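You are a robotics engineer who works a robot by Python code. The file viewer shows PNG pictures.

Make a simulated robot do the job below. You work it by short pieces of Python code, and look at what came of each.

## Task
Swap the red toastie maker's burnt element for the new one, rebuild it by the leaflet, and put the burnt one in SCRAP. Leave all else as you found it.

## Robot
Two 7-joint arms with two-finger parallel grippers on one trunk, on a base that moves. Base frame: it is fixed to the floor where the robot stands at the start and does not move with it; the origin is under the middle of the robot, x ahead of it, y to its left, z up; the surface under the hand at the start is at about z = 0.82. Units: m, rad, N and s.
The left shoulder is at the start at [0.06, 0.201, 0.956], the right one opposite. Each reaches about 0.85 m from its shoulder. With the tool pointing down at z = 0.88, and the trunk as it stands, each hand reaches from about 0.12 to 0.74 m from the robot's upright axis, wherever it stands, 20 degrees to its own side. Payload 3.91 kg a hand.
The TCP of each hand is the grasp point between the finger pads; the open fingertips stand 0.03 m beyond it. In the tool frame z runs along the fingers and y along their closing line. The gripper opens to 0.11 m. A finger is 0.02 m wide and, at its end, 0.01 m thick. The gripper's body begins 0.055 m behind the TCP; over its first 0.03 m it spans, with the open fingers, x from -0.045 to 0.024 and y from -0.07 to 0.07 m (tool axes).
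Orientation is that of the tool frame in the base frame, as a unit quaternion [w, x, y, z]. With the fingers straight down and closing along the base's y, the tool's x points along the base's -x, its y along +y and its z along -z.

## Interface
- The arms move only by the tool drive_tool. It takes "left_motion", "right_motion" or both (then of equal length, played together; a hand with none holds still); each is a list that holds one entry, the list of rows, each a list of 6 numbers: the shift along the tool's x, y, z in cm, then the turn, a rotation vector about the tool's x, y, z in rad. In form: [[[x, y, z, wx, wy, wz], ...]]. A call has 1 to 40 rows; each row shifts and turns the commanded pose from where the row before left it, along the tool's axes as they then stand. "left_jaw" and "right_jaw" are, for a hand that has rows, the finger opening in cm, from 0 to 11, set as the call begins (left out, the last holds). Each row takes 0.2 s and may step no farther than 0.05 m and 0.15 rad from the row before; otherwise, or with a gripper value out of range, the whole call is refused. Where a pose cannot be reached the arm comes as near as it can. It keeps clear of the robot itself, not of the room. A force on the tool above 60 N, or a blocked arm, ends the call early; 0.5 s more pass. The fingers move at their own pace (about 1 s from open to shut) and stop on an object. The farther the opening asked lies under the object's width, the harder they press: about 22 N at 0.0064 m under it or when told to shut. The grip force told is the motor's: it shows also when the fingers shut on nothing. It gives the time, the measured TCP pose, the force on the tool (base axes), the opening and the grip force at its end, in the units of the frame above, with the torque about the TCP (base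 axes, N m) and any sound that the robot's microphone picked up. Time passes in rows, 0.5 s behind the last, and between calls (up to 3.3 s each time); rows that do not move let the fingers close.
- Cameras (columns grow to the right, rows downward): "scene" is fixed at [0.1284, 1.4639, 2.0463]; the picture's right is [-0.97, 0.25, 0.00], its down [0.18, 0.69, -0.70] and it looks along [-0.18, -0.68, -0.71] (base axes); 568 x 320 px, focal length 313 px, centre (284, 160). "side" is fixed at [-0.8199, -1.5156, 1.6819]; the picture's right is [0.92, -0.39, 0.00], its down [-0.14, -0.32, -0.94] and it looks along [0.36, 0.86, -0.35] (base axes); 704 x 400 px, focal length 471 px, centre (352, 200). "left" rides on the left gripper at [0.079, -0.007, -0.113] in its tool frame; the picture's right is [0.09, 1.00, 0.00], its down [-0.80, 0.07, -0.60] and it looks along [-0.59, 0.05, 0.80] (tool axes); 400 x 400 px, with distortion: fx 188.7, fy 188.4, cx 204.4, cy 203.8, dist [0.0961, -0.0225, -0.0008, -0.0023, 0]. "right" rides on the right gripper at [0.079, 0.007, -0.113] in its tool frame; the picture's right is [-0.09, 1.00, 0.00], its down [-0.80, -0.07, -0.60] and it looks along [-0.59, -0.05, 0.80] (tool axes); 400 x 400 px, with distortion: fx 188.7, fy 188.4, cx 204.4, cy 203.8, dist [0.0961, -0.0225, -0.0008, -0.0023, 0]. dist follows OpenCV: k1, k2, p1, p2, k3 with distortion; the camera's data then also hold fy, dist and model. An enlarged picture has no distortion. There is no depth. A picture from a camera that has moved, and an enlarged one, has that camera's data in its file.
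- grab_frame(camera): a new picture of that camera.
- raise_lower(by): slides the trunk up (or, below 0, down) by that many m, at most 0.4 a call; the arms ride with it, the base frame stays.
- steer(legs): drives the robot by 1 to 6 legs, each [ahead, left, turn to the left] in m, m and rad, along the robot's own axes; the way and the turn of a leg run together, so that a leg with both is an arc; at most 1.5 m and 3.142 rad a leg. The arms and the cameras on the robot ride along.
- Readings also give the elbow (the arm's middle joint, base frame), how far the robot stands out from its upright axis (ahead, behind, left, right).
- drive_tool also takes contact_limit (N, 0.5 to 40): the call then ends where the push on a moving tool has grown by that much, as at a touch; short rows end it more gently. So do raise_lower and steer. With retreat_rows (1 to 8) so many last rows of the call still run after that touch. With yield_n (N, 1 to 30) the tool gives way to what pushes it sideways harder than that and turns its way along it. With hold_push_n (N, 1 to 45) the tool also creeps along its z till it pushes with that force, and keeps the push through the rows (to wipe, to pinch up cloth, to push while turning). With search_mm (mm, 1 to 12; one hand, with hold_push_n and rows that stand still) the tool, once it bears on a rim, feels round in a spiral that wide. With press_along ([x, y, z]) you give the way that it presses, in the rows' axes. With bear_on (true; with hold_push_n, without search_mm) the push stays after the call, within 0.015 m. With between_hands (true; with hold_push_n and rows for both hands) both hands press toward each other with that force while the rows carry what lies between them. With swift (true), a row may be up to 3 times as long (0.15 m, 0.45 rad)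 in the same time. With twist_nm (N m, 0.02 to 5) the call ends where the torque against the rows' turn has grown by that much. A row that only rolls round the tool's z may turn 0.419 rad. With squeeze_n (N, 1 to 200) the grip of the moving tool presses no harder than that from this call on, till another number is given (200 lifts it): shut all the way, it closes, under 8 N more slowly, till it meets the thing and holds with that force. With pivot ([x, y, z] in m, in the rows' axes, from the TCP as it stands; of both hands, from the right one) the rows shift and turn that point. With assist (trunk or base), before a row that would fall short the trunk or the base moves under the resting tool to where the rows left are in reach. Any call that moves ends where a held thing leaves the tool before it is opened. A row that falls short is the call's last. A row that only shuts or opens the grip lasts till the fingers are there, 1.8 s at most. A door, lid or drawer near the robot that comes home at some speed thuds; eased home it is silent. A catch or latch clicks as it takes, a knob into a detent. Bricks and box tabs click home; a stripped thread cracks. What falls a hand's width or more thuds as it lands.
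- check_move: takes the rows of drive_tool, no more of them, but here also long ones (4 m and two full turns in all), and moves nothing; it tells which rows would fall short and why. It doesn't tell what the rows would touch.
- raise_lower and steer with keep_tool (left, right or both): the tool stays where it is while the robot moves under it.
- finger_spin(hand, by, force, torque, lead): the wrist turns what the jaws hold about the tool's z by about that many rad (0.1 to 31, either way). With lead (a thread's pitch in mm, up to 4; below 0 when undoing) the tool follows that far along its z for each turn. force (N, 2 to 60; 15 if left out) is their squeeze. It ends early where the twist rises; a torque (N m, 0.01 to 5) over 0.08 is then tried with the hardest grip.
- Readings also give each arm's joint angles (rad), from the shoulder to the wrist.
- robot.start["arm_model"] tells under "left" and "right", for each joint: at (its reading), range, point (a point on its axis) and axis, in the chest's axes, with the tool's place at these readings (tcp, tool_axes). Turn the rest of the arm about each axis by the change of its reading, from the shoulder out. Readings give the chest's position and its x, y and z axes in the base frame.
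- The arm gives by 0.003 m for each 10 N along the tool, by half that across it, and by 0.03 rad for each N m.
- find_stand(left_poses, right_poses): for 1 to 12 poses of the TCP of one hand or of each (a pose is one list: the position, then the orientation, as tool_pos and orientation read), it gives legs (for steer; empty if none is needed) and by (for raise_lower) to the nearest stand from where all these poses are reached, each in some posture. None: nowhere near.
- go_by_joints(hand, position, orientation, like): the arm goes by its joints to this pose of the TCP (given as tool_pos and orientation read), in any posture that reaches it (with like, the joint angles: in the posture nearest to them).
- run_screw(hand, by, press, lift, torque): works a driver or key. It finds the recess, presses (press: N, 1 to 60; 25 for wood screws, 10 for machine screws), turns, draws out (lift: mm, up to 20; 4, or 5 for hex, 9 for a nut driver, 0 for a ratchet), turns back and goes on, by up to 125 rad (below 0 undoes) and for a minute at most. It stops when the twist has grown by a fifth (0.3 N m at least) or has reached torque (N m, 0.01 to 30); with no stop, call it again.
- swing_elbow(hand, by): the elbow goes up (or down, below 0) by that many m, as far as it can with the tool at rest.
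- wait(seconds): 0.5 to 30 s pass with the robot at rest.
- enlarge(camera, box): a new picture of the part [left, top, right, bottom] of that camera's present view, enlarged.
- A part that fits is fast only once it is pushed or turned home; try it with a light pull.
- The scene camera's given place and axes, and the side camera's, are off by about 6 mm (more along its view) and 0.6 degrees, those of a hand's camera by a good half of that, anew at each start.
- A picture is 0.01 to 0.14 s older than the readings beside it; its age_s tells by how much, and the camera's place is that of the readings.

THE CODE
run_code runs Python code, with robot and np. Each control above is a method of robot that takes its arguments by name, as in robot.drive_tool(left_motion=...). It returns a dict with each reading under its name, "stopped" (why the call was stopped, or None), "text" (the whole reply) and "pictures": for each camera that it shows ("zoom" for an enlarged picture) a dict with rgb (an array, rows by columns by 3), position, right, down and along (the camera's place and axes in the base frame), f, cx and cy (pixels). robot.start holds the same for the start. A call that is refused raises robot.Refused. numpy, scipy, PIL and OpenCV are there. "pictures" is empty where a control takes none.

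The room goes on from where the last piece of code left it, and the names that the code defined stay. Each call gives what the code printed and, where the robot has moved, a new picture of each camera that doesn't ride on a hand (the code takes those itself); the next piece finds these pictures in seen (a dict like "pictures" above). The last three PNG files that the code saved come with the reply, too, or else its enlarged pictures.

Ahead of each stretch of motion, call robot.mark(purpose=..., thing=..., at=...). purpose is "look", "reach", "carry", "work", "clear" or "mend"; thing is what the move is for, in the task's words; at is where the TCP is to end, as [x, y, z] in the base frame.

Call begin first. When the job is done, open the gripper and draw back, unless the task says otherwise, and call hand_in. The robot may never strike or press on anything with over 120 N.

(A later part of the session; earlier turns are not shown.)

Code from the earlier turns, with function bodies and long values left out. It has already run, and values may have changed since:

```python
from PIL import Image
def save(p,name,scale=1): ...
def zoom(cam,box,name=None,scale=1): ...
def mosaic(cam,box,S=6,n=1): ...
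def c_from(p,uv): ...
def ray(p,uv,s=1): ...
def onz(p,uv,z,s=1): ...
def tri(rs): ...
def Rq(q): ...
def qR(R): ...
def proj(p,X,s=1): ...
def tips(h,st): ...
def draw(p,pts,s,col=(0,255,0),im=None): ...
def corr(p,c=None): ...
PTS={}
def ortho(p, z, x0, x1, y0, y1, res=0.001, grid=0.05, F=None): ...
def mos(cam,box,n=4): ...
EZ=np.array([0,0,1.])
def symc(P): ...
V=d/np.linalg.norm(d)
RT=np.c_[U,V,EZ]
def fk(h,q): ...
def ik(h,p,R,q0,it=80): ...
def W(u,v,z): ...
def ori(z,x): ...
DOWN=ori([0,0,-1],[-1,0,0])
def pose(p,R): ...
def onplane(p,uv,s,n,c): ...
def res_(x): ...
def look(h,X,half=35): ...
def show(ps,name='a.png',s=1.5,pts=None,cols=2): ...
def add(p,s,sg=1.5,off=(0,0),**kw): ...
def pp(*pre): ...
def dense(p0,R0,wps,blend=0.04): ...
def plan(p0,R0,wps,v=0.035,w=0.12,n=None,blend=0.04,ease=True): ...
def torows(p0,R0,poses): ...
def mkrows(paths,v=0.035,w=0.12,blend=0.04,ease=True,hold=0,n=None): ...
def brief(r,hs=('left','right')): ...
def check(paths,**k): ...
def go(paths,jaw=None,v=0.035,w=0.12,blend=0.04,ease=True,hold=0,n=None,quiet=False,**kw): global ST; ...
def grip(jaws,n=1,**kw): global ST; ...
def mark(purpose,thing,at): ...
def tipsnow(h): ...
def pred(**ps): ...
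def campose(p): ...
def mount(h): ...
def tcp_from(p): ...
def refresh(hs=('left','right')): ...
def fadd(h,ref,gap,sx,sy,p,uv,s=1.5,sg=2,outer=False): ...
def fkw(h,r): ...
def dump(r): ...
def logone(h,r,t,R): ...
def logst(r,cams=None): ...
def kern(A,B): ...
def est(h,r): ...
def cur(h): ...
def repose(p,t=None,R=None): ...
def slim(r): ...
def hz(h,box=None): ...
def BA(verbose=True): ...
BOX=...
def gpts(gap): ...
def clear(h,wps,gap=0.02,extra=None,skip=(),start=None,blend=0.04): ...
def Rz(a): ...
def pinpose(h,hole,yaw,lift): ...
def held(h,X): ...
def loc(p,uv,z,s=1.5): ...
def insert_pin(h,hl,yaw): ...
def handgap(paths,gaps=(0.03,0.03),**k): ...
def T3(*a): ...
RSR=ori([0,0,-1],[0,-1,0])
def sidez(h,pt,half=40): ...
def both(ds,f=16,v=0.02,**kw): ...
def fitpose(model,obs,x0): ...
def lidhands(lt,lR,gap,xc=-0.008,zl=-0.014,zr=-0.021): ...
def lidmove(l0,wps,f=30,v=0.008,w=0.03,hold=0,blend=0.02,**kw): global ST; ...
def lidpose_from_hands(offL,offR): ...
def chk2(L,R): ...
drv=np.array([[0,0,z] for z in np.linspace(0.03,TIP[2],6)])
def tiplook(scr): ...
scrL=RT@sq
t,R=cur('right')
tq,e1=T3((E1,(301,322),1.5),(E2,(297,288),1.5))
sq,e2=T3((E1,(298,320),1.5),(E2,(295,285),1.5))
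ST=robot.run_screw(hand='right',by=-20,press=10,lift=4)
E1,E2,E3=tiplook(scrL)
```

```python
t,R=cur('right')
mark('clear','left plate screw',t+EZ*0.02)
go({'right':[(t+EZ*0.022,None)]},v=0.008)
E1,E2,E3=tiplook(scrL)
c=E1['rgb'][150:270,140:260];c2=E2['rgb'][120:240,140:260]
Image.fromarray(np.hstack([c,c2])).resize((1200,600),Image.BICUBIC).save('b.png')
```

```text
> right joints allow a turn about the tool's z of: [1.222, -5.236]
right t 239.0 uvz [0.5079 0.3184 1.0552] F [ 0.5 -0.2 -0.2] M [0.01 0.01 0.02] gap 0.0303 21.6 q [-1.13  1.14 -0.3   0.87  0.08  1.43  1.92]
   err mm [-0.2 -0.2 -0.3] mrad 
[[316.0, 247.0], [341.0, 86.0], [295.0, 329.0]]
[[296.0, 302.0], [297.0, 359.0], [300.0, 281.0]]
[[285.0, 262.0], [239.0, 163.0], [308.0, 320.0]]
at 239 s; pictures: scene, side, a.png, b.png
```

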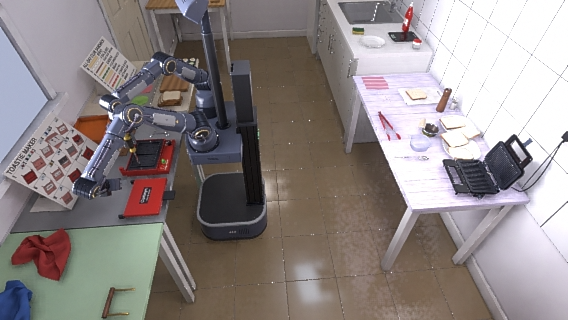

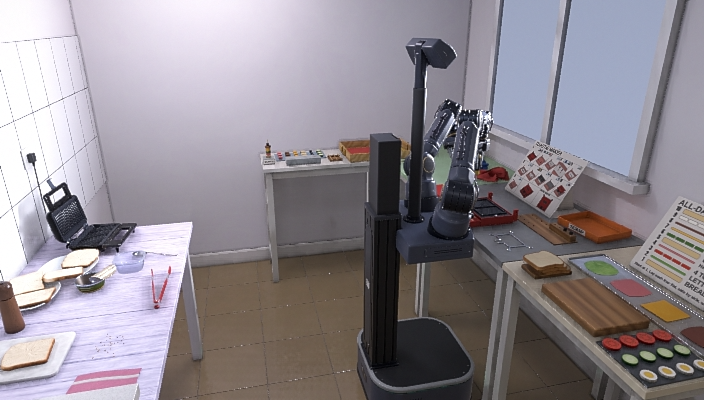

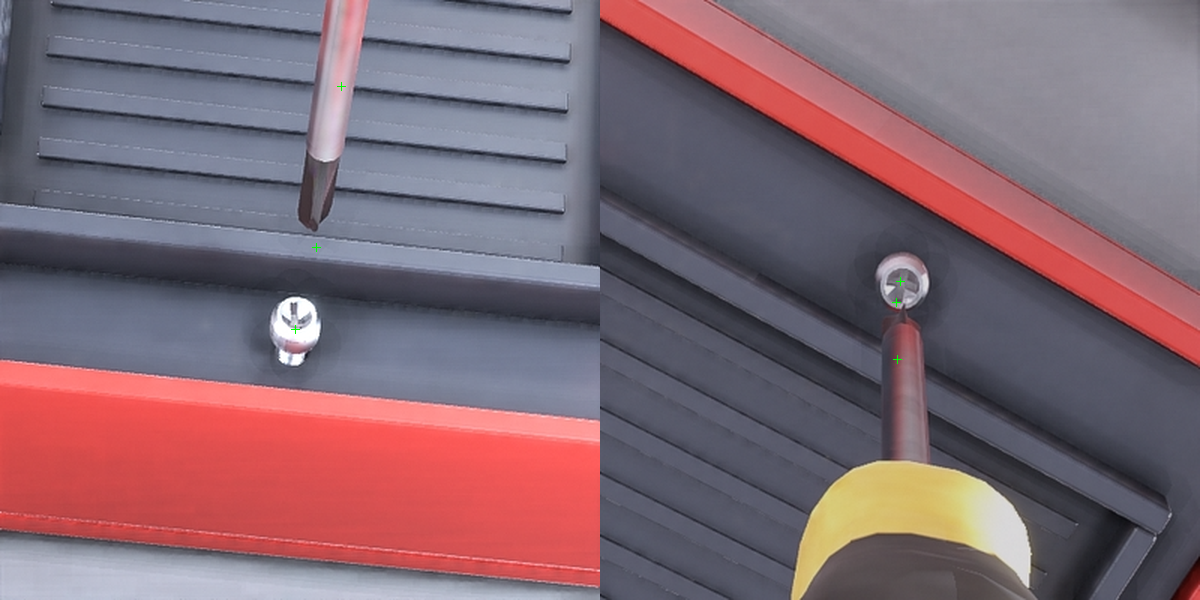

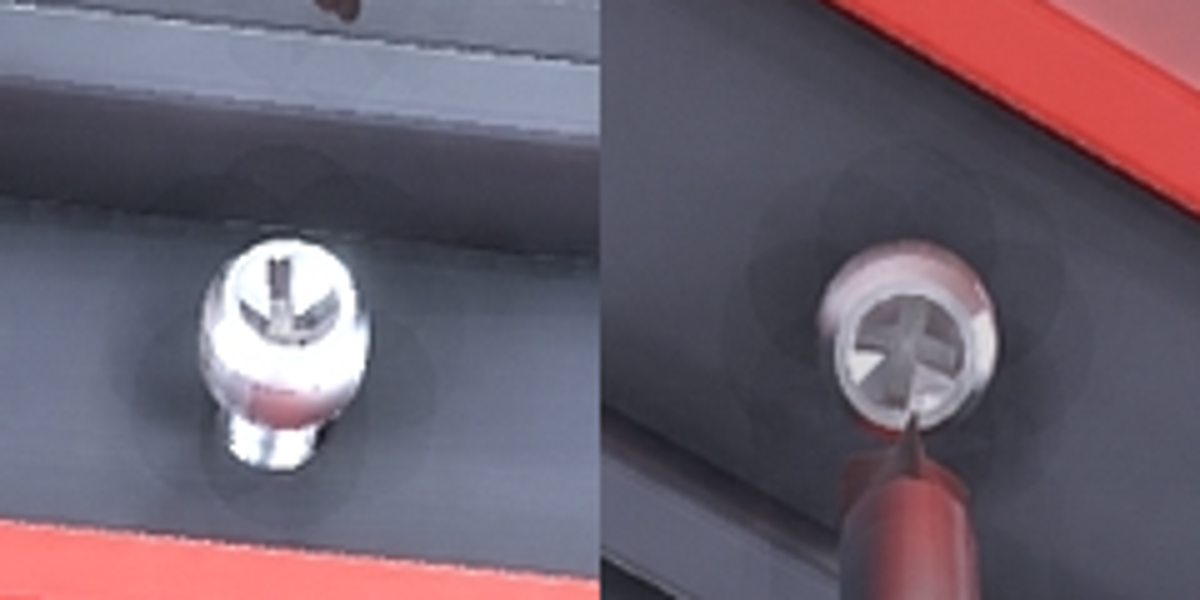

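```python
tq,e1=T3((E1,(313,231),1.5),(E2,(304,304),1.5));sq,e2=T3((E1,(295,312),1.5),(E2,(304,287),1.5));print(tq,e1,sq,e2)
t,R=cur('right');print('tip in tool',(RT@tq-t)@R)
print('left cam only',loc(E1,(295,312),0.8663)@RT,'right only',loc(E2,(304,287),0.8663)@RT)
scrR=W(0.510,0.112,0.8623)
F1=look('left',scrR,33);F2=look('scene',scrR,12);F3=look('side',scrR,12)
show([F1],pts=np.array([scrR]));show([F2,F3],'b.png',s=4,pts=np.array([scrR]))
```

```text
[0.5083 0.321  0.886 ] [np.float64(0.2), np.float64(0.2)] [0.5095 0.3191 0.8666] [np.float64(0.0), np.float64(0.0)]
tip in tool [0.0019 0.0005 0.1701]
left cam only [0.5095 0.3188 0.8663] right only [0.5095 0.319  0.8663]
at 239 s; pictures: a.png, b.png
```

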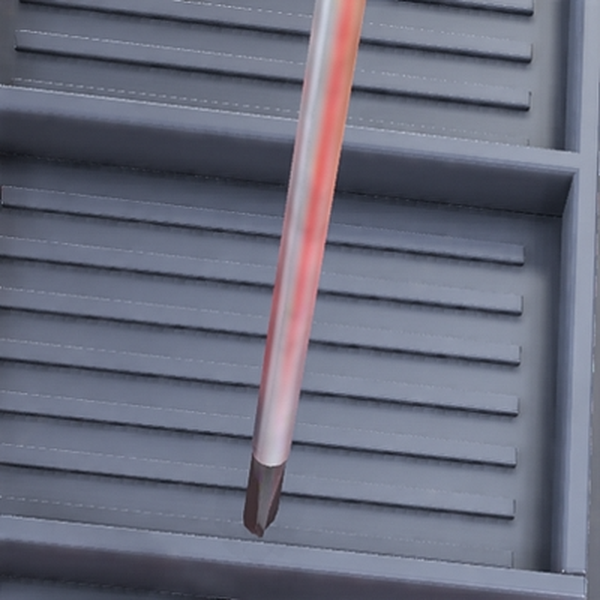

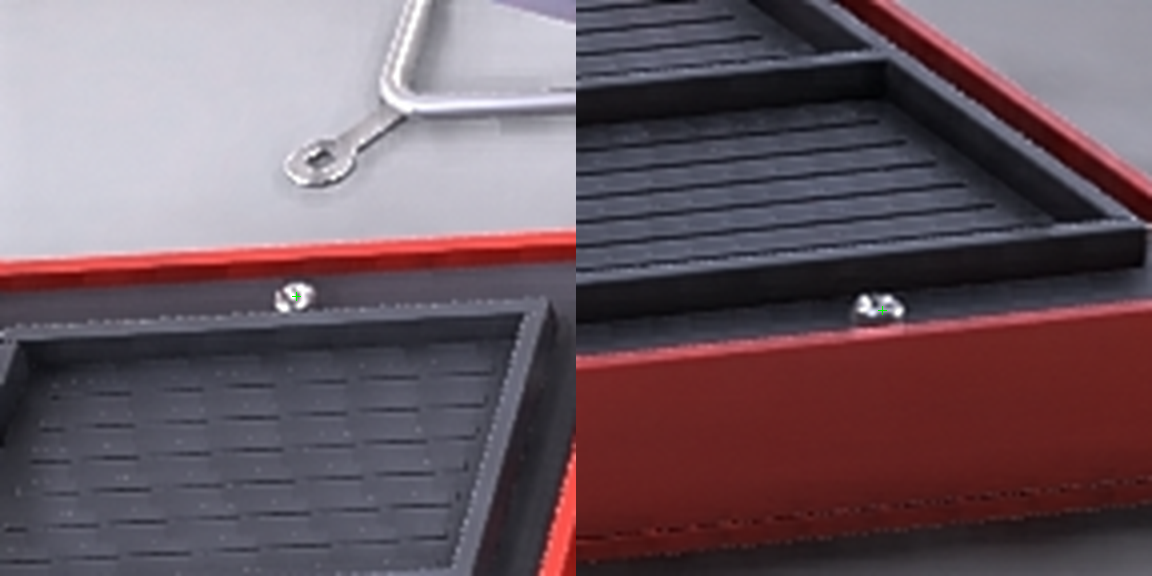

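```python
TIP=np.array([0.0019,0.0005,0.1701]);scrLtop=W(0.5095,0.319,0.8665);scrR=W(0.5098,0.112,0.8623)
t,R=cur('right');hovS=scrR+EZ*0.012-DOWN@TIP
wr=[(t+EZ*0.02-V*0.03,R,0.03),(hovS+EZ*0.03,DOWN,0.02),(hovS,DOWN)]
gS=W(0.5095,0.319,0.890)
wl=[(gS+EZ*0.075+V*0.03,RSR,0.04),(gS+EZ*0.022,RSR)]
clear('right',wr,0.03,drv);clear('left',wl,0.02);handgap({'left':wl,'right':wr},(0.056,0.03));check({'left':wl,'right':wr})
```

```text
right clear mm {('held', 'tub'): 3}
left clear mm {('fing', 'tub'): 12}
hand gap mm [141, 137, 128, 121, 102, 83, 66, 53, 48, 55, 70, 67, 63]
{'left': 13, 'right': 13}
every row is in reach
at 239 s; pictures: scene, side
```

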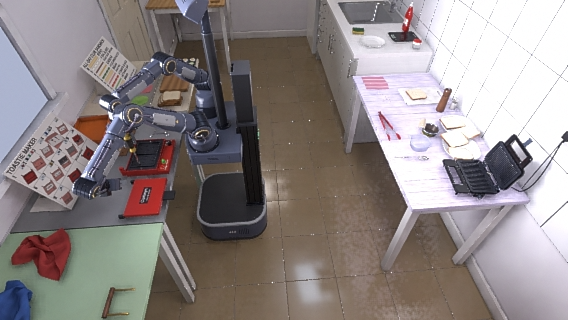

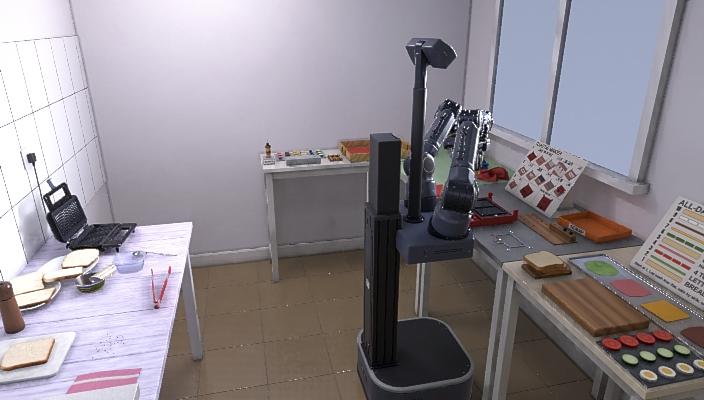

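```python
mark('reach','left plate screw',gS)
go({'left':wl,'right':wr},jaw={'left':2.0},n=16)
G1=look('left',scrLtop+EZ*0.005,40);E2=look('right',scrR+EZ*0.005,33)
show([G1,E2],pts=np.vstack([held('right',[TIP]),[scrR,scrLtop],tipsnow('left')]));print(proj(corr(G1),scrLtop,1.5),proj(corr(E2),[scrR,held('right',[TIP])[0]],1.5))
```

```text
> left joints allow a turn about the tool's z of: [5.061, -1.571]
  > right joints allow a turn about the tool's z of: [2.967, -4.538]
left t 242.6 uvz [0.5093 0.319  0.9117] F [-0.2 -0.2  0.4] M [0.   0.   0.03] gap 0.0201 0.0 q [-0.71  0.69 -1.1   2.1   0.44  0.64  0.98]
right t 242.6 uvz [0.5114 0.1113 1.0454] F [ 0.3 -0.  -0.7] M [-0.03 -0.02 -0.02] gap 0.0303 21.6 q [-0.87  0.63 -0.16  1.63 -0.18  1.13  0.83]
   err mm [-0.4  0.3  0. ] mrad [0.  0.6 2.5]
   err mm [-0.3 -0.2  0.4] mrad [ 0.  -0.2 -6.2]
[[299.5462 278.1806]] [[300.2415 285.6162]
 [299.5861 304.7433]]
at 243 s; pictures: scene, side, a.png
```

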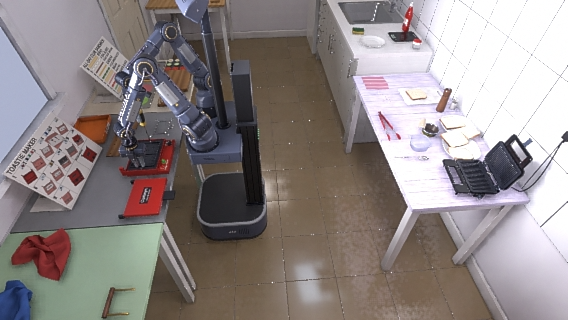

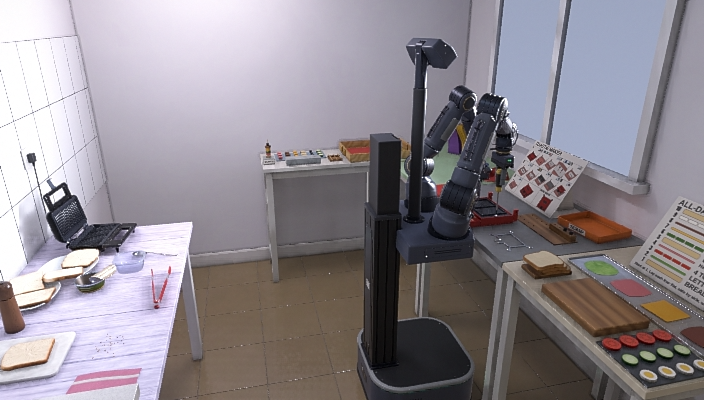

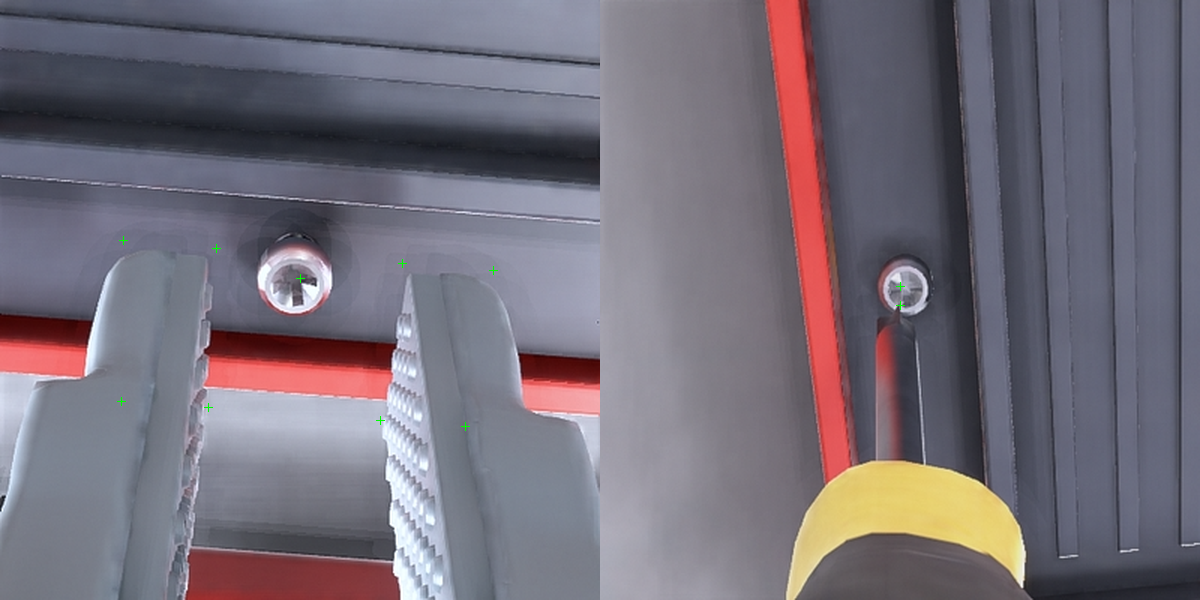

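```python
sc=loc(G1,(295,289),0.8665)@RT;fr=loc(G1,(300,197),0.8685)@RT;wa=loc(G1,(300,357),0.865)@RT;print(sc,fr,wa)
print('finger edge x in tool',[((onplane(G1,uv,1.5,EZ,cur('left')[0][2]-0.0295))-cur('left')[0])@cur('left')[1] for uv in[(207,255),(412,274)]])
gS=W(sc[0],min(sc[1]-0.0008,wa[1]-0.0125),0.8905);print(gS@RT)
go({'left':[(gS,RSR)]},v=0.008,contact_limit=4)
grip({'left':0},squeeze_n=15)
G2=look('left',scrLtop,36);SCRST=slim(ST)
t,R=cur('left')
mark('carry','left plate screw',t+EZ*0.03)
go({'left':[(t+EZ*0.022,None)]},v=0.005,contact_limit=5)
G3=look('left',scrLtop+EZ*0.01,36);show([G2,G3],pts=False)
```

```text
[0.5099 0.3205 0.8665] [0.5104 0.3079 0.8685] [0.5084 0.3305 0.865 ]
finger edge x in tool [array([ 0.0098, -0.0112,  0.0295]), array([0.0095, 0.011 , 0.0295])]
[0.5099 0.318  0.8905]
STOPPED: stopped in row 5 (left hand): the force on the tool changed by as much as was asked; the commanded pose now lies on the row's line, as far along as the tool got
  > left joints allow a turn about the tool's z of: [5.061, -1.571]
  > stopped in row 5 (left hand): the force on the tool changed by as much as was asked; the commanded pose now lies on the row's line, as far along as the tool got
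left t 244.5 uvz [0.5096 0.3174 0.8919] F [-0.2  1.7 -0.6] M [0.03 0.02 0.06] gap 0.0201 0.2 q [-0.64  0.72 -1.02  2.1   0.48  0.58  0.94]
   err mm [0.3 0.1 1.5] mrad [ 0.4  0.7 -6.7]
  > left_mean force: [0.1, 1.82, 0.88]
  > right_mean force: [-0.04, -0.08, -0.92]
  > left joints allow a turn about the tool's z of: [5.061, -1.571]
left t 245.4 uvz [0.5097 0.3173 0.8921] F [-0.8  2.   3. ] M [0.09 0.05 0.02] gap 0.0083 15.2 q [-0.64  0.72 -1.02  2.1   0.48  0.58  0.94]
STOPPED: stopped in row 3 (left hand): the force on the tool changed by as much as was asked; the commanded pose now lies on the row's line, as far along as the tool got
  > left joints allow a turn about the tool's z of: [5.061, -1.571]
  > stopped in row 3 (left hand): the force on the tool changed by as much as was asked; the commanded pose now lies on the row's line, as far along as the tool got
left t 246.5 uvz [0.5082 0.3175 0.8922] F [-0.7  0.4 -0.2] M [0.04 0.01 0.02] gap 0.0083 15.2 q [-0.64  0.72 -1.03  2.1   0.48  0.58  0.94]
   err mm [ -0.2  -0.5 -21.7] mrad
at 247 s; pictures: scene, side, a.png
```

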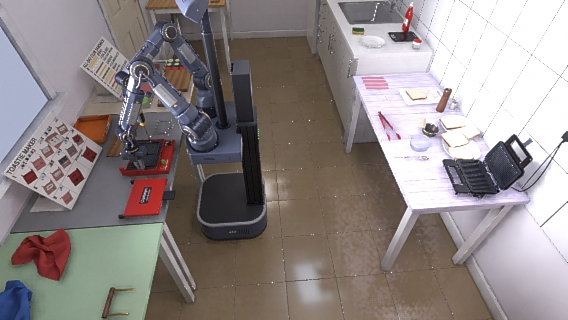

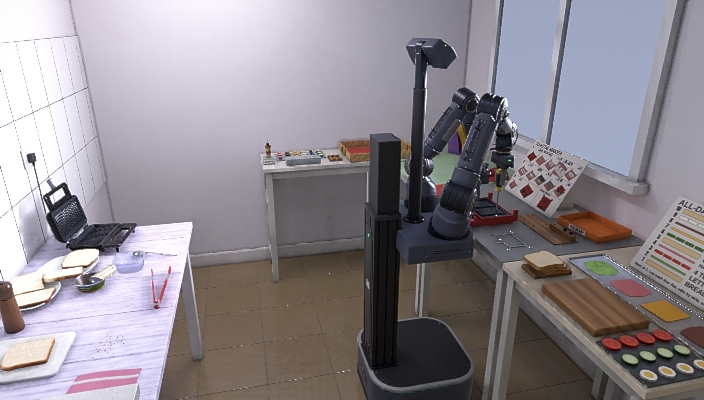

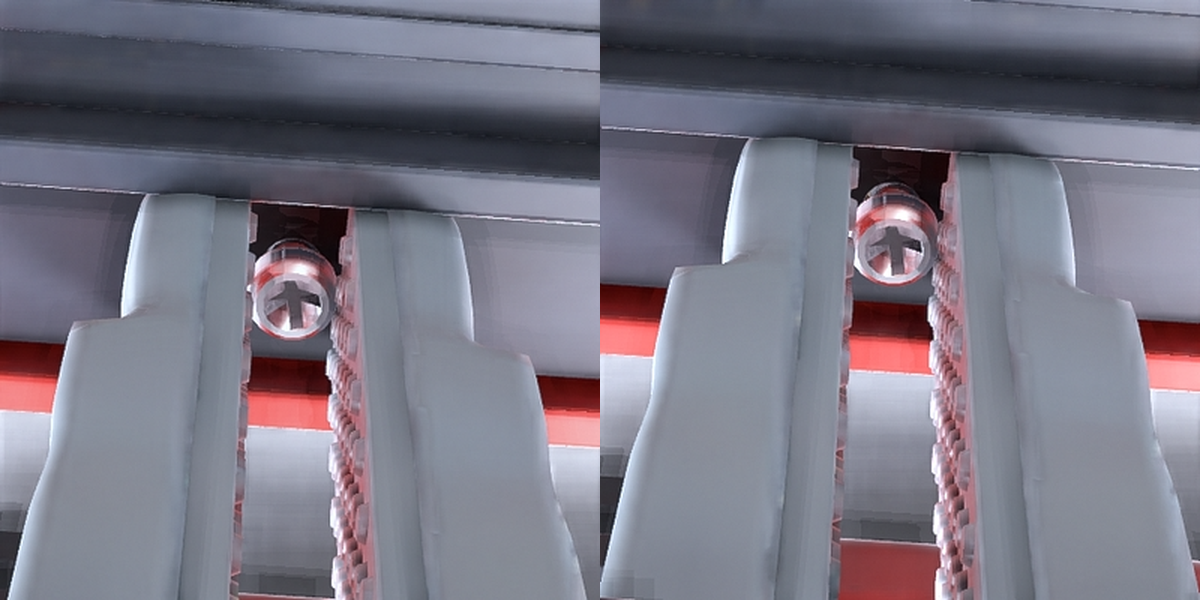

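```python
t,R=cur('left')
go({'left':[(t+EZ*0.022+V*0.001,None)]},v=0.004,contact_limit=7)
G3=look('left',scrLtop+EZ*0.01,36);show([G3],pts=False)
```

```text
> left joints allow a turn about the tool's z of: [5.061, -1.571]
left t 248.5 uvz [0.5095 0.3198 0.9126] F [-0.3  0.  -0.2] M [-0.02  0.05 -0.02] gap 0.0083 15.3 q [-0.71  0.69 -1.09  2.09  0.44  0.65  0.98]
   err mm [ 0.4 -0.2 -0.9] mrad
at 249 s; pictures: scene, side, a.png
```

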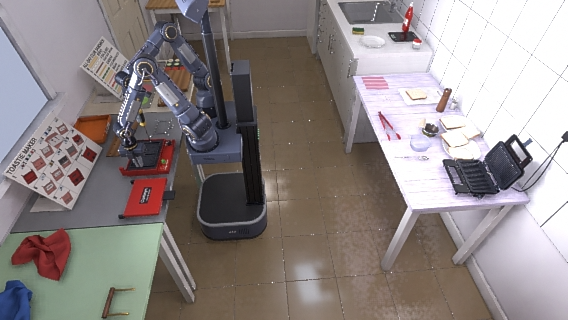

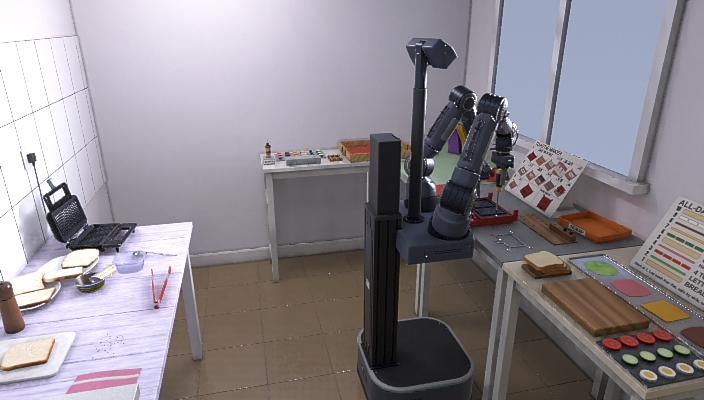

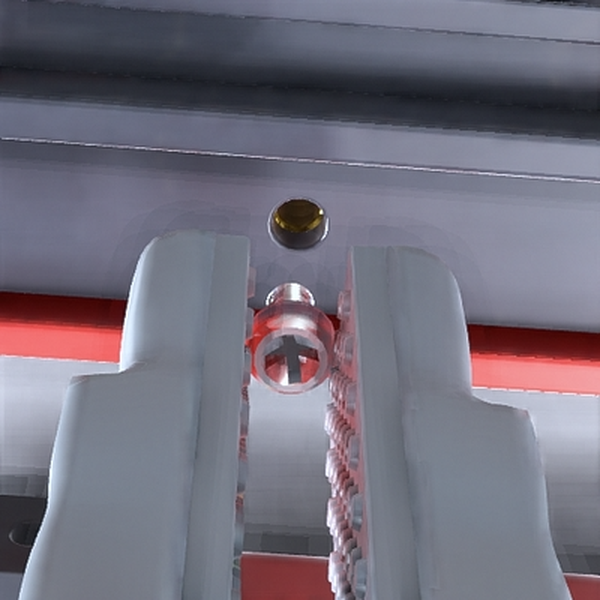

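```python
t,R=cur('left')
def in_tool(p,uv,z,s=1.5):
    t,R=est(p['cam'],p['st']);o,d=ray(corr(p),uv,s);o=(o-t)@R;d=d@R;return o+d*(z-o[2])/d[2]
SCRH=in_tool(G3,(293,360),0.0256);print('head top in tool',SCRH,'hole',loc(G3,(299,224),0.8583)@RT)
G3L=G3
sR_=loc(E2,(306,287),0.8623);print(sR_@RT);tp2=in_tool(E2,(297,305),0.1701);print(tp2)
TIP=tp2;scrR=sR_
mark('work','right plate screw',scrR-DOWN@TIP)
go({'left':[(t+EZ*0.035+V*0.02,None),(W(0.51,0.41,0.96),None)],'right':[(scrR+EZ*0.005-DOWN@TIP,DOWN)]})
ST=robot.run_screw(hand='right',by=-30.5,press=10,lift=4);brief(ST,['right'])
def rlook():
    E2=look('right',scrR+EZ*0.005,33);E3=look('scene',scrR+EZ*0.008,12);E4=look('side',scrR+EZ*0.008,12)
    pts=np.vstack([held('right',[TIP]),[scrR]])
    show([E2],pts=pts);show([E3,E4],'b.png',s=4,pts=pts);return E2,E3,E4
E2,E3,E4=rlook()
```

```text
head top in tool [-0.0014 -0.      0.0256] hole [0.5095 0.3191 0.8583]
[0.5101 0.1129 0.8623]
[0.0021 0.0003 0.1701]
  > left joints allow a turn about the tool's z of: [4.538, -2.094]
  > right joints allow a turn about the tool's z of: [3.142, -4.538]
left t 250.2 uvz [0.5082 0.4107 0.9604] F [ 0.4 -0.3  0.5] M [ 0.02 -0.01  0.03] gap 0.0083 14.8 q [-0.6   0.55 -1.23  1.95  0.29  0.82  0.86]
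right t 250.2 uvz [0.5109 0.112  1.036 ] F [ 0.1 -0.2 -0.6] M [0.   0.   0.01] gap 0.0304 21.9 q [-0.87  0.64 -0.16  1.64 -0.18  1.1   0.83]
   err mm [-0.3  0.8  0.3] mrad 
   err mm [-1.3 -1.2 -0.8] mrad [-0.4  1.7 -5.3]
  > turned: -17.959
right t 310.0 uvz [0.5093 0.1115 1.0382] F [-0.3 -0.1 -1.9] M [-0.03 -0.06  0.03] gap 0.0295 21.7 q [-0.27  0.77  0.74  1.63 -0.72  1.32 -2.44]
at 310 s; pictures: scene, side, a.png, b.png
```

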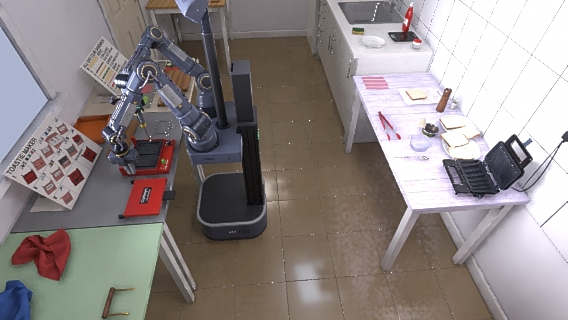

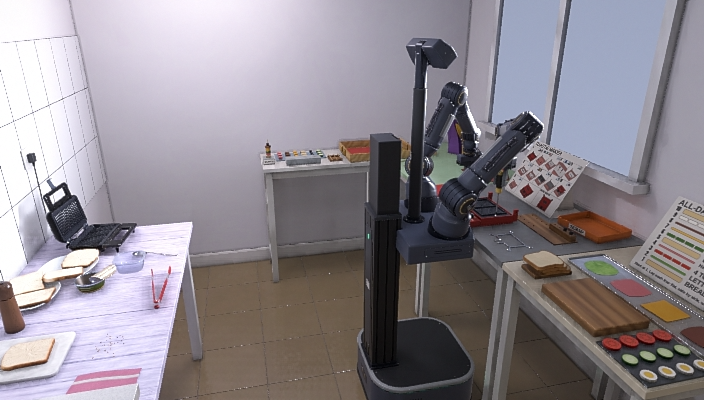

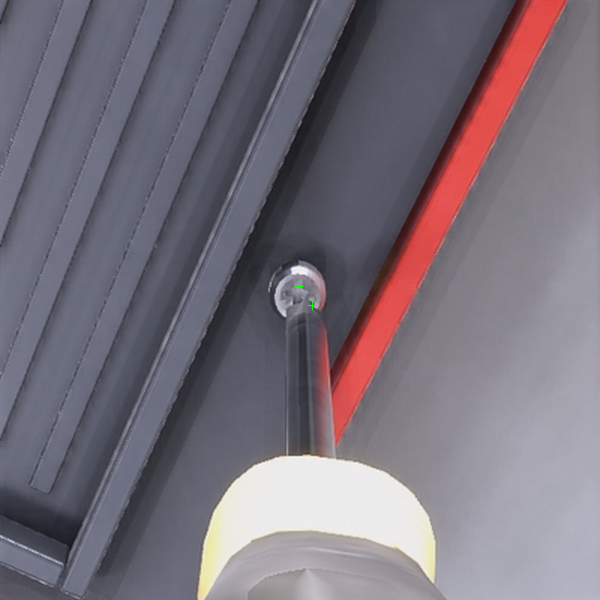

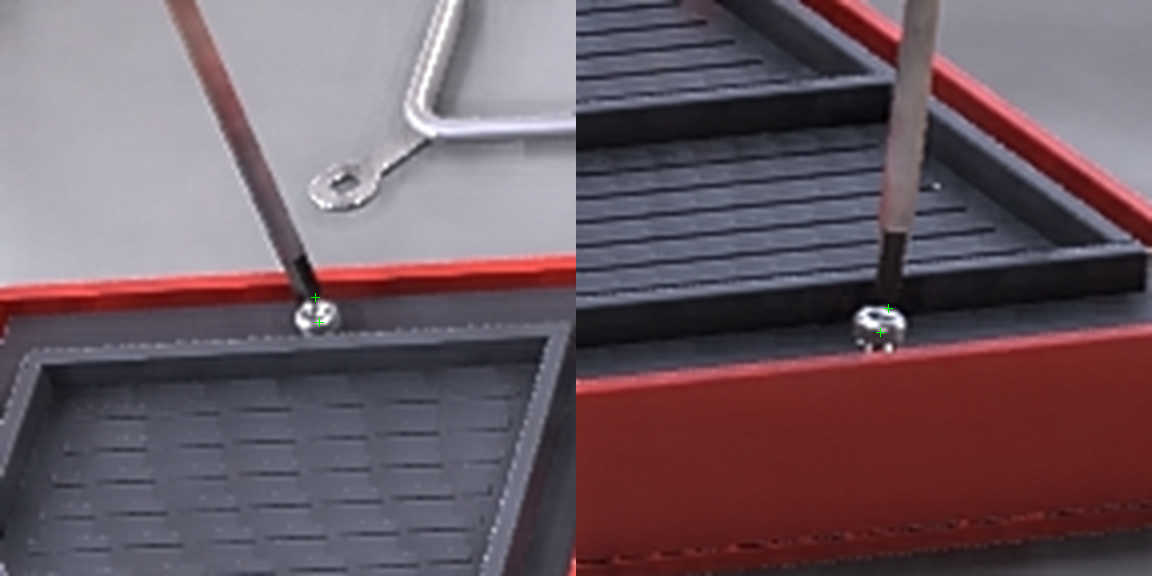

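```python
ST=robot.run_screw(hand='right',by=-13,press=10,lift=4);brief(ST,['right'])
E2,E3,E4=rlook()
```

```text
> turned: -12.968
right t 344.5 uvz [0.5108 0.1122 1.0349] F [-0.2  0.1 -1. ] M [ 0.06 -0.01  0.  ] gap 0.0293 22.2 q [-0.44  0.69  0.44  1.64 -0.53  1.21 -1.09]
at 345 s; pictures: scene, side, a.png, b.png
```

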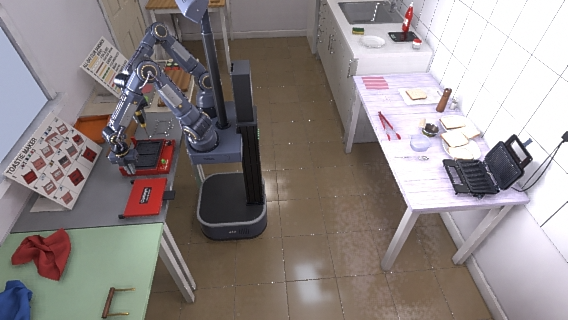

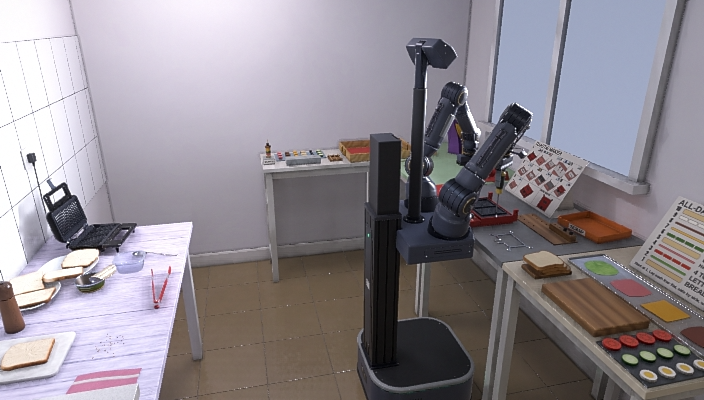

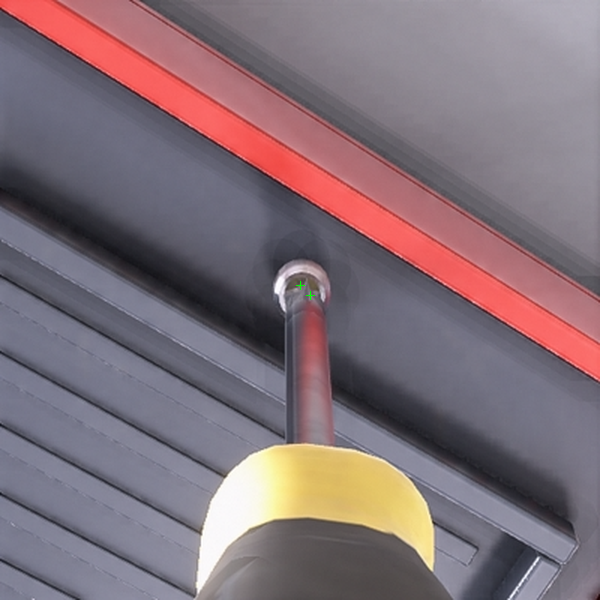

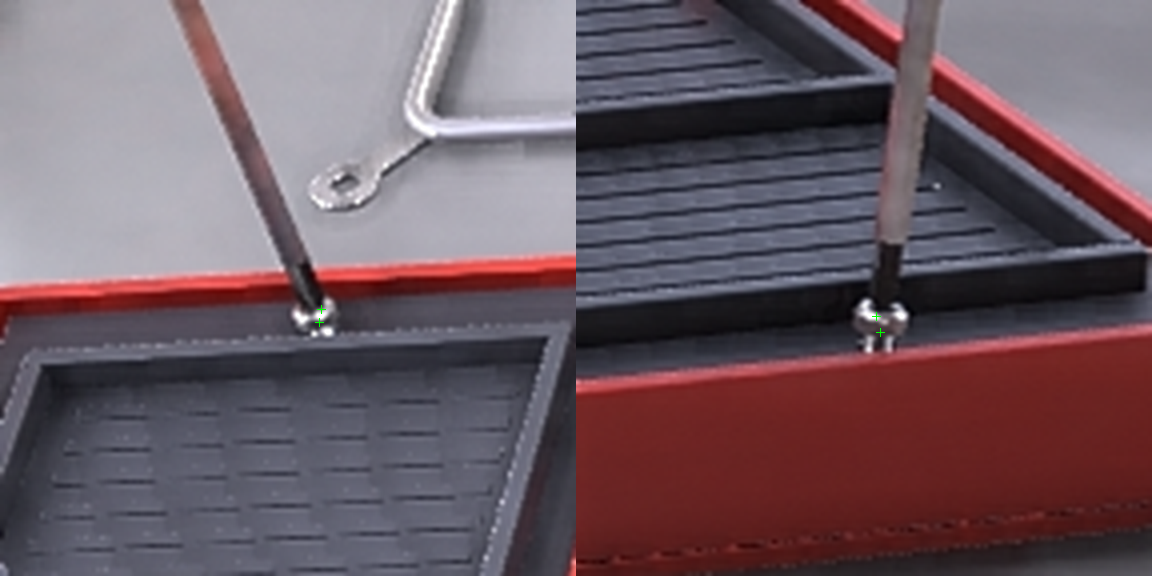

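```python
ST=robot.run_screw(hand='right',by=-3.5,press=10,lift=4,torque=0.15);brief(ST,['right'])
E2,E3,E4=rlook()
```

```text
> turned: -3.473
right t 361.0 uvz [0.5105 0.1118 1.0348] F [ 0.5  0.7 -0.7] M [ 0.02 -0.03 -0.03] gap 0.0293 21.3 q [-0.94  0.65 -0.25  1.64 -0.14  1.09  1.64]
at 361 s; pictures: scene, side, a.png, b.png
```

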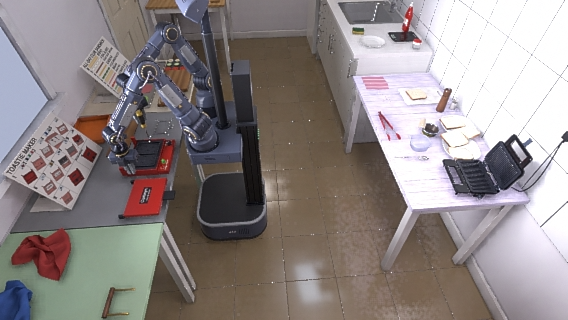

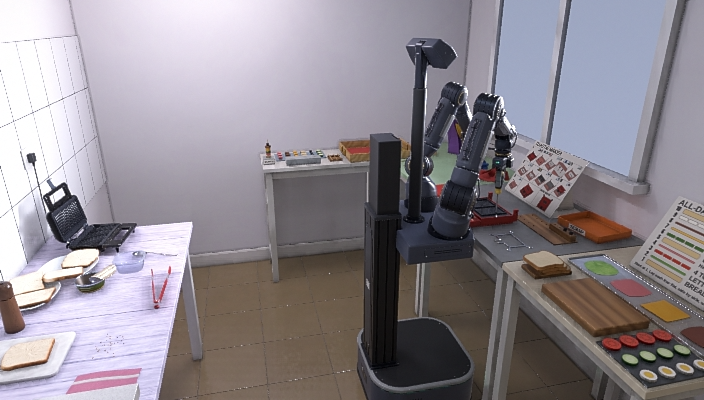

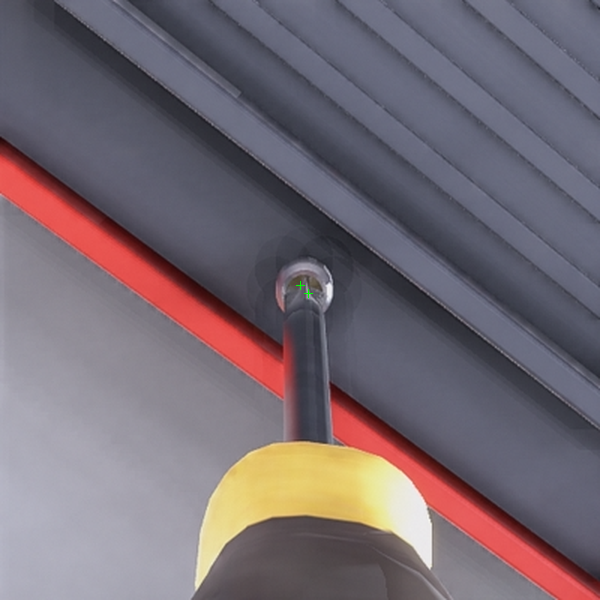

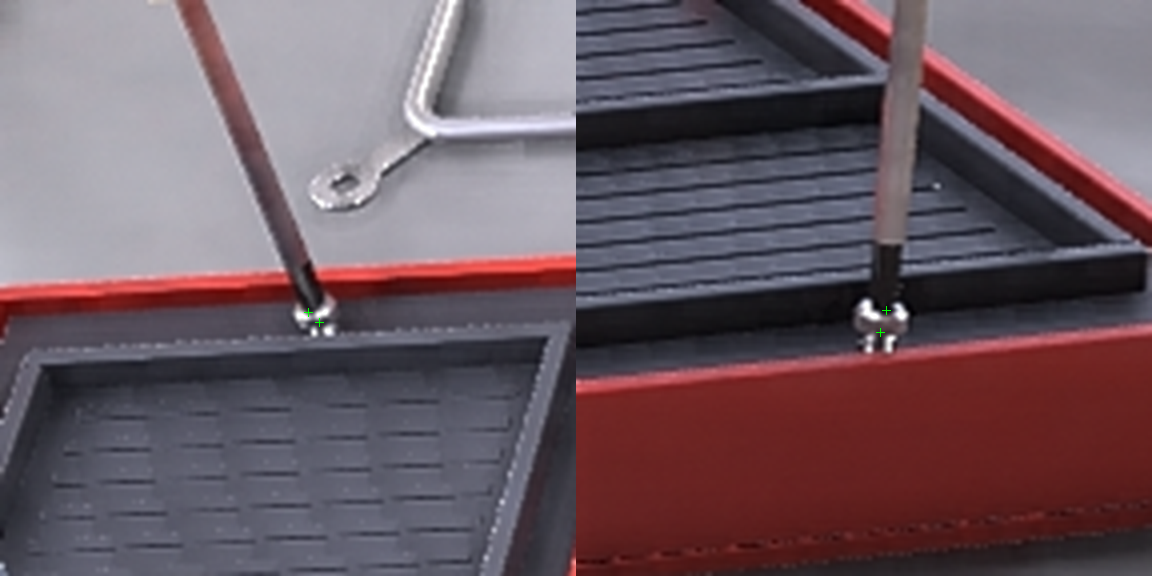

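```python
t,R=cur('right');tl,Rl=cur('left')
parkR=W(0.45,-0.30,1.13)
wr=[(t+EZ*0.06,R,0.025),(parkR,DOWN)]
def scrpose(hole,lift,R=RSR): return hole+EZ*lift-R@np.array([SCRH[0],SCRH[1],0.030]),R
h3=PTS['h3'];hv=scrpose(h3,0.016)
wl=[(W(0.62,0.30,0.99),RSR,0.08),(hv[0]+EZ*0.06+V*0.03,RSR,0.04),hv]
BOX['pins']=([0.718,-0.122,0.82],[0.733,-0.071,0.867])
clear('right',wr,0.03,drv);clear('left',wl,0.01,np.array([[0,0,0.038]]));handgap({'left':wl,'right':wr},(0.01,0.03));check({'left':wl,'right':wr})
```

```text
right clear mm {('held', 'tub'): -1}
left clear mm {('fing', 'block'): 16, ('held', 'block'): 8, ('fing', 'pins'): 17, ('held', 'pins'): 27}
hand gap mm [120, 104, 97, 105, 117, 131, 143, 147, 152, 160, 170, 181, 192, 200, 210, 225, 240, 245]
{'left': 18, 'right': 18}
every row is in reach
at 361 s; pictures: scene, side
```

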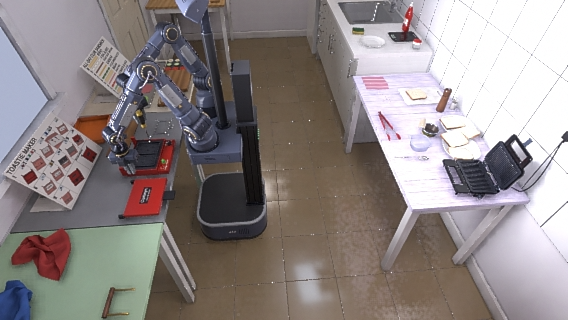

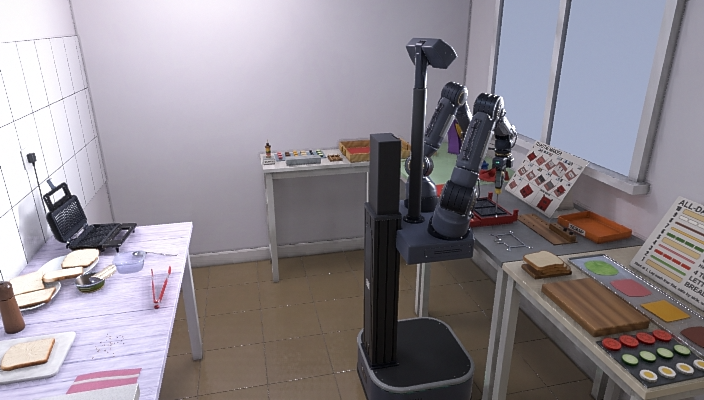

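```python
mark('carry','left plate screw',scrpose(h3,0.002)[0])
go({'left':wl,'right':wr},n=21)
G4=look('left',h3+EZ*0.008,36);E4=look('side',scrR+EZ*0.008,12)
pts=np.vstack([held('left',[SCRH,SCRH+[0,0,0.012]]),[h3]]);show([G4],pts=pts);print(proj(corr(G4),pts,1.5));show([E4],'b.png',s=4,pts=False)
```

```text
> left joints allow a turn about the tool's z of: [5.236, -1.222]
  > right joints allow a turn about the tool's z of: [3.142, -3.491]
left t 366.3 uvz [ 0.7249 -0.0437  0.8963] F [-0.3  0.  -1. ] M [-0.01 -0.   -0.03] gap 0.0083 15.5 q [-0.76  1.48 -0.89  0.7   0.61  1.31  1.87]
right t 366.3 uvz [ 0.4482 -0.3007  1.1287] F [-0.7  0.2 -0.5] M [-0.01 -0.03  0.  ] gap 0.0293 21.9 q [-0.54 -0.18 -0.63  1.84 -0.46  1.43 -0.02]
   err mm [-0.6  0.5 -1.6] mrad [ 1.5 -3.3 -4.5]
   err mm [-2.5 -0.2 -1.3] mrad [-0.5 -0.9 -3.8]
[[303.495  354.215 ]
 [303.5963 297.8568]
 [300.1717 263.3317]]
at 366 s; pictures: scene, side, a.png, b.png
```

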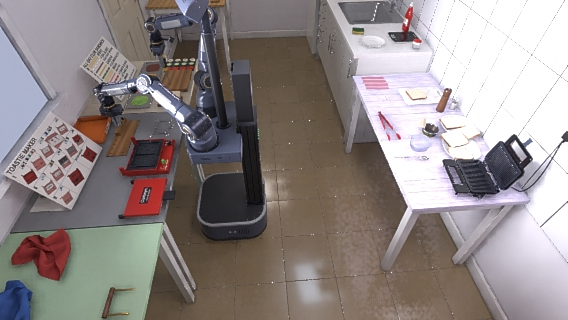

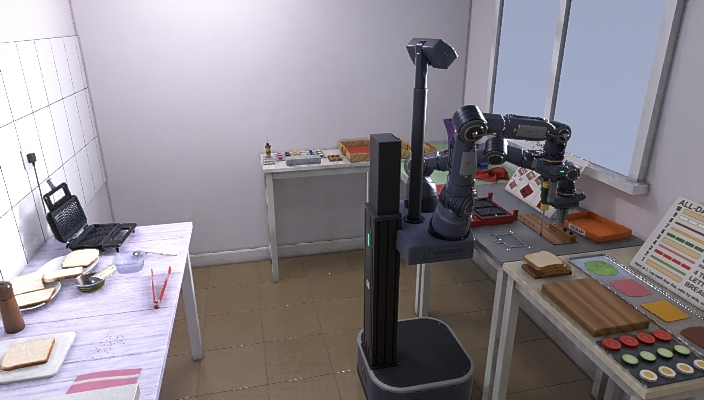

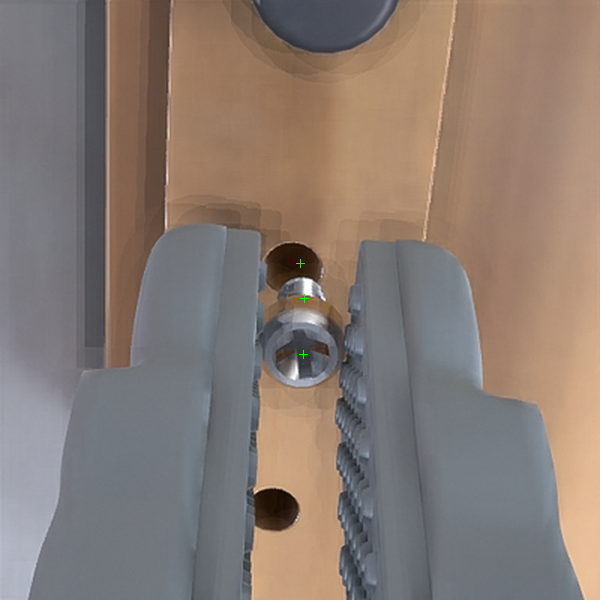

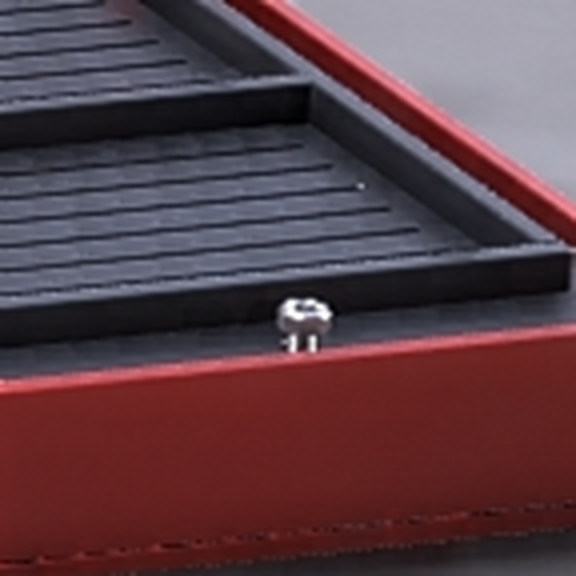

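```python
hl=loc(G4,(294,265),0.8508);print(hl@RT);h4l=loc(G4,(274,509),0.8508);print(h4l@RT)
go({'left':[scrpose(hl,0.011)+(0.001,),scrpose(hl,0.002)]},v=0.004,contact_limit=3)
G5=look('left',h3+EZ*0.004,36);show([G5],pts=False)
```

```text
[ 0.7262 -0.042   0.8508]
[ 0.7261 -0.0094  0.8508]
  > left joints allow a turn about the tool's z of: [5.236, -1.222]
left t 367.9 uvz [ 0.7264 -0.0441  0.8833] F [-0.2  0.4 -0.4] M [0.01 0.02 0.03] gap 0.0083 14.9 q [-0.74  1.51 -0.89  0.69  0.61  1.3   1.88]
   err mm [ 0.8 -0.7  0.4] mrad [ 3.2 -1.8  3.7]
at 368 s; pictures: scene, side, a.png
```

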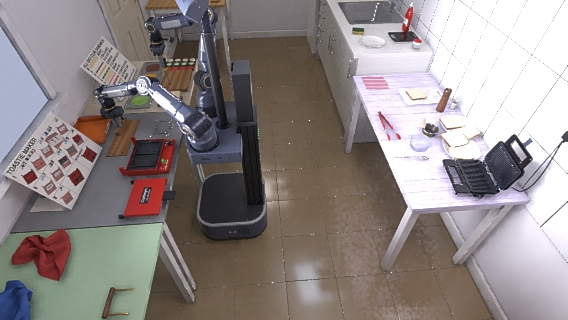

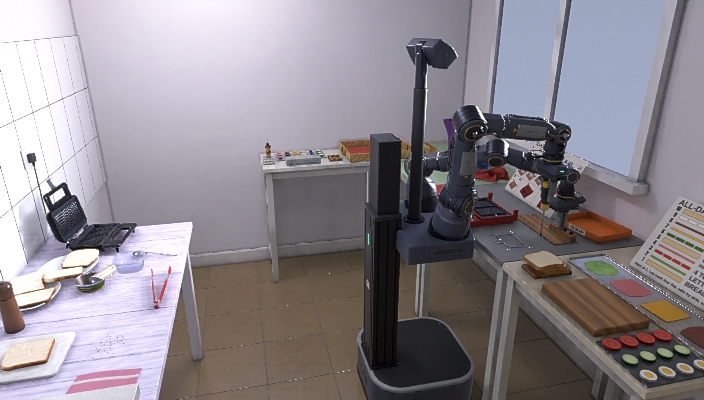

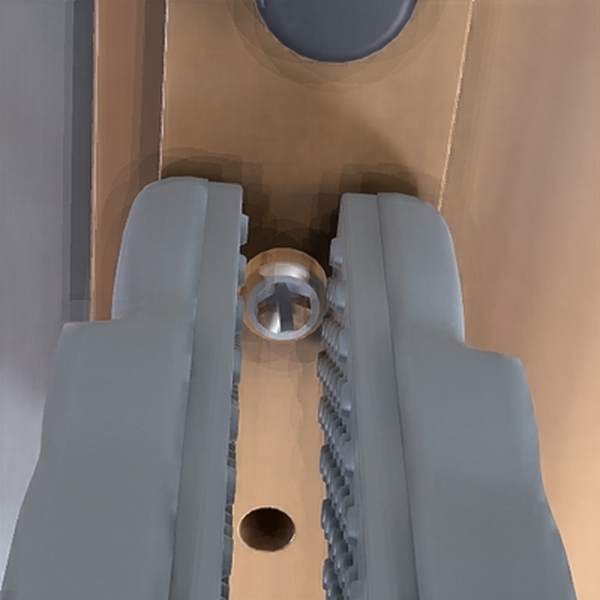

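```python
HOLE3=hl
mark('clear','left plate screw',cur('left')[0]+EZ*0.04)
grip({'left':2.0})
t,R=cur('left');gS=W(0.5101,0.1129,0.8912)
mark('reach','right plate screw',gS)
wl=[(t+EZ*0.06,RSR,0.03),(gS+EZ*0.06,RSR,0.025),(gS+EZ*0.02,RSR)]
go({'left':wl})
sRtop=W(0.5101,0.1129,0.8663)
G1=look('left',sRtop+EZ*0.005,40);show([G1],pts=np.vstack([[sRtop],tipsnow('left')]));print(proj(corr(G1),sRtop,1.5))
```

```text
> left_mean force: [-0.15, 0.07, -0.01]
  > right_mean force: [0.11, 0.34, -0.66]
  > left joints allow a turn about the tool's z of: [5.236, -1.222]
left t 368.7 uvz [ 0.7265 -0.044   0.8835] F [ 0.1 -0.8  0.1] M [ 0.01 -0.01 -0.01] gap 0.02 0.1 q [-0.74  1.51 -0.89  0.68  0.61  1.3   1.88]
  > left joints allow a turn about the tool's z of: [5.934, -1.92]
left t 371.6 uvz [0.5093 0.1136 0.9108] F [-1.   0.9 -0.5] M [ 0.01 -0.02  0.  ] gap 0.02 0.1 q [-1.15  0.93 -0.95  2.    0.6   0.73  1.48]
   err mm [-1.   0.6 -0.2] mrad [ 3.7 -0.   4. ]
[[299.4716 277.6781]]
at 372 s; pictures: scene, side, a.png
```

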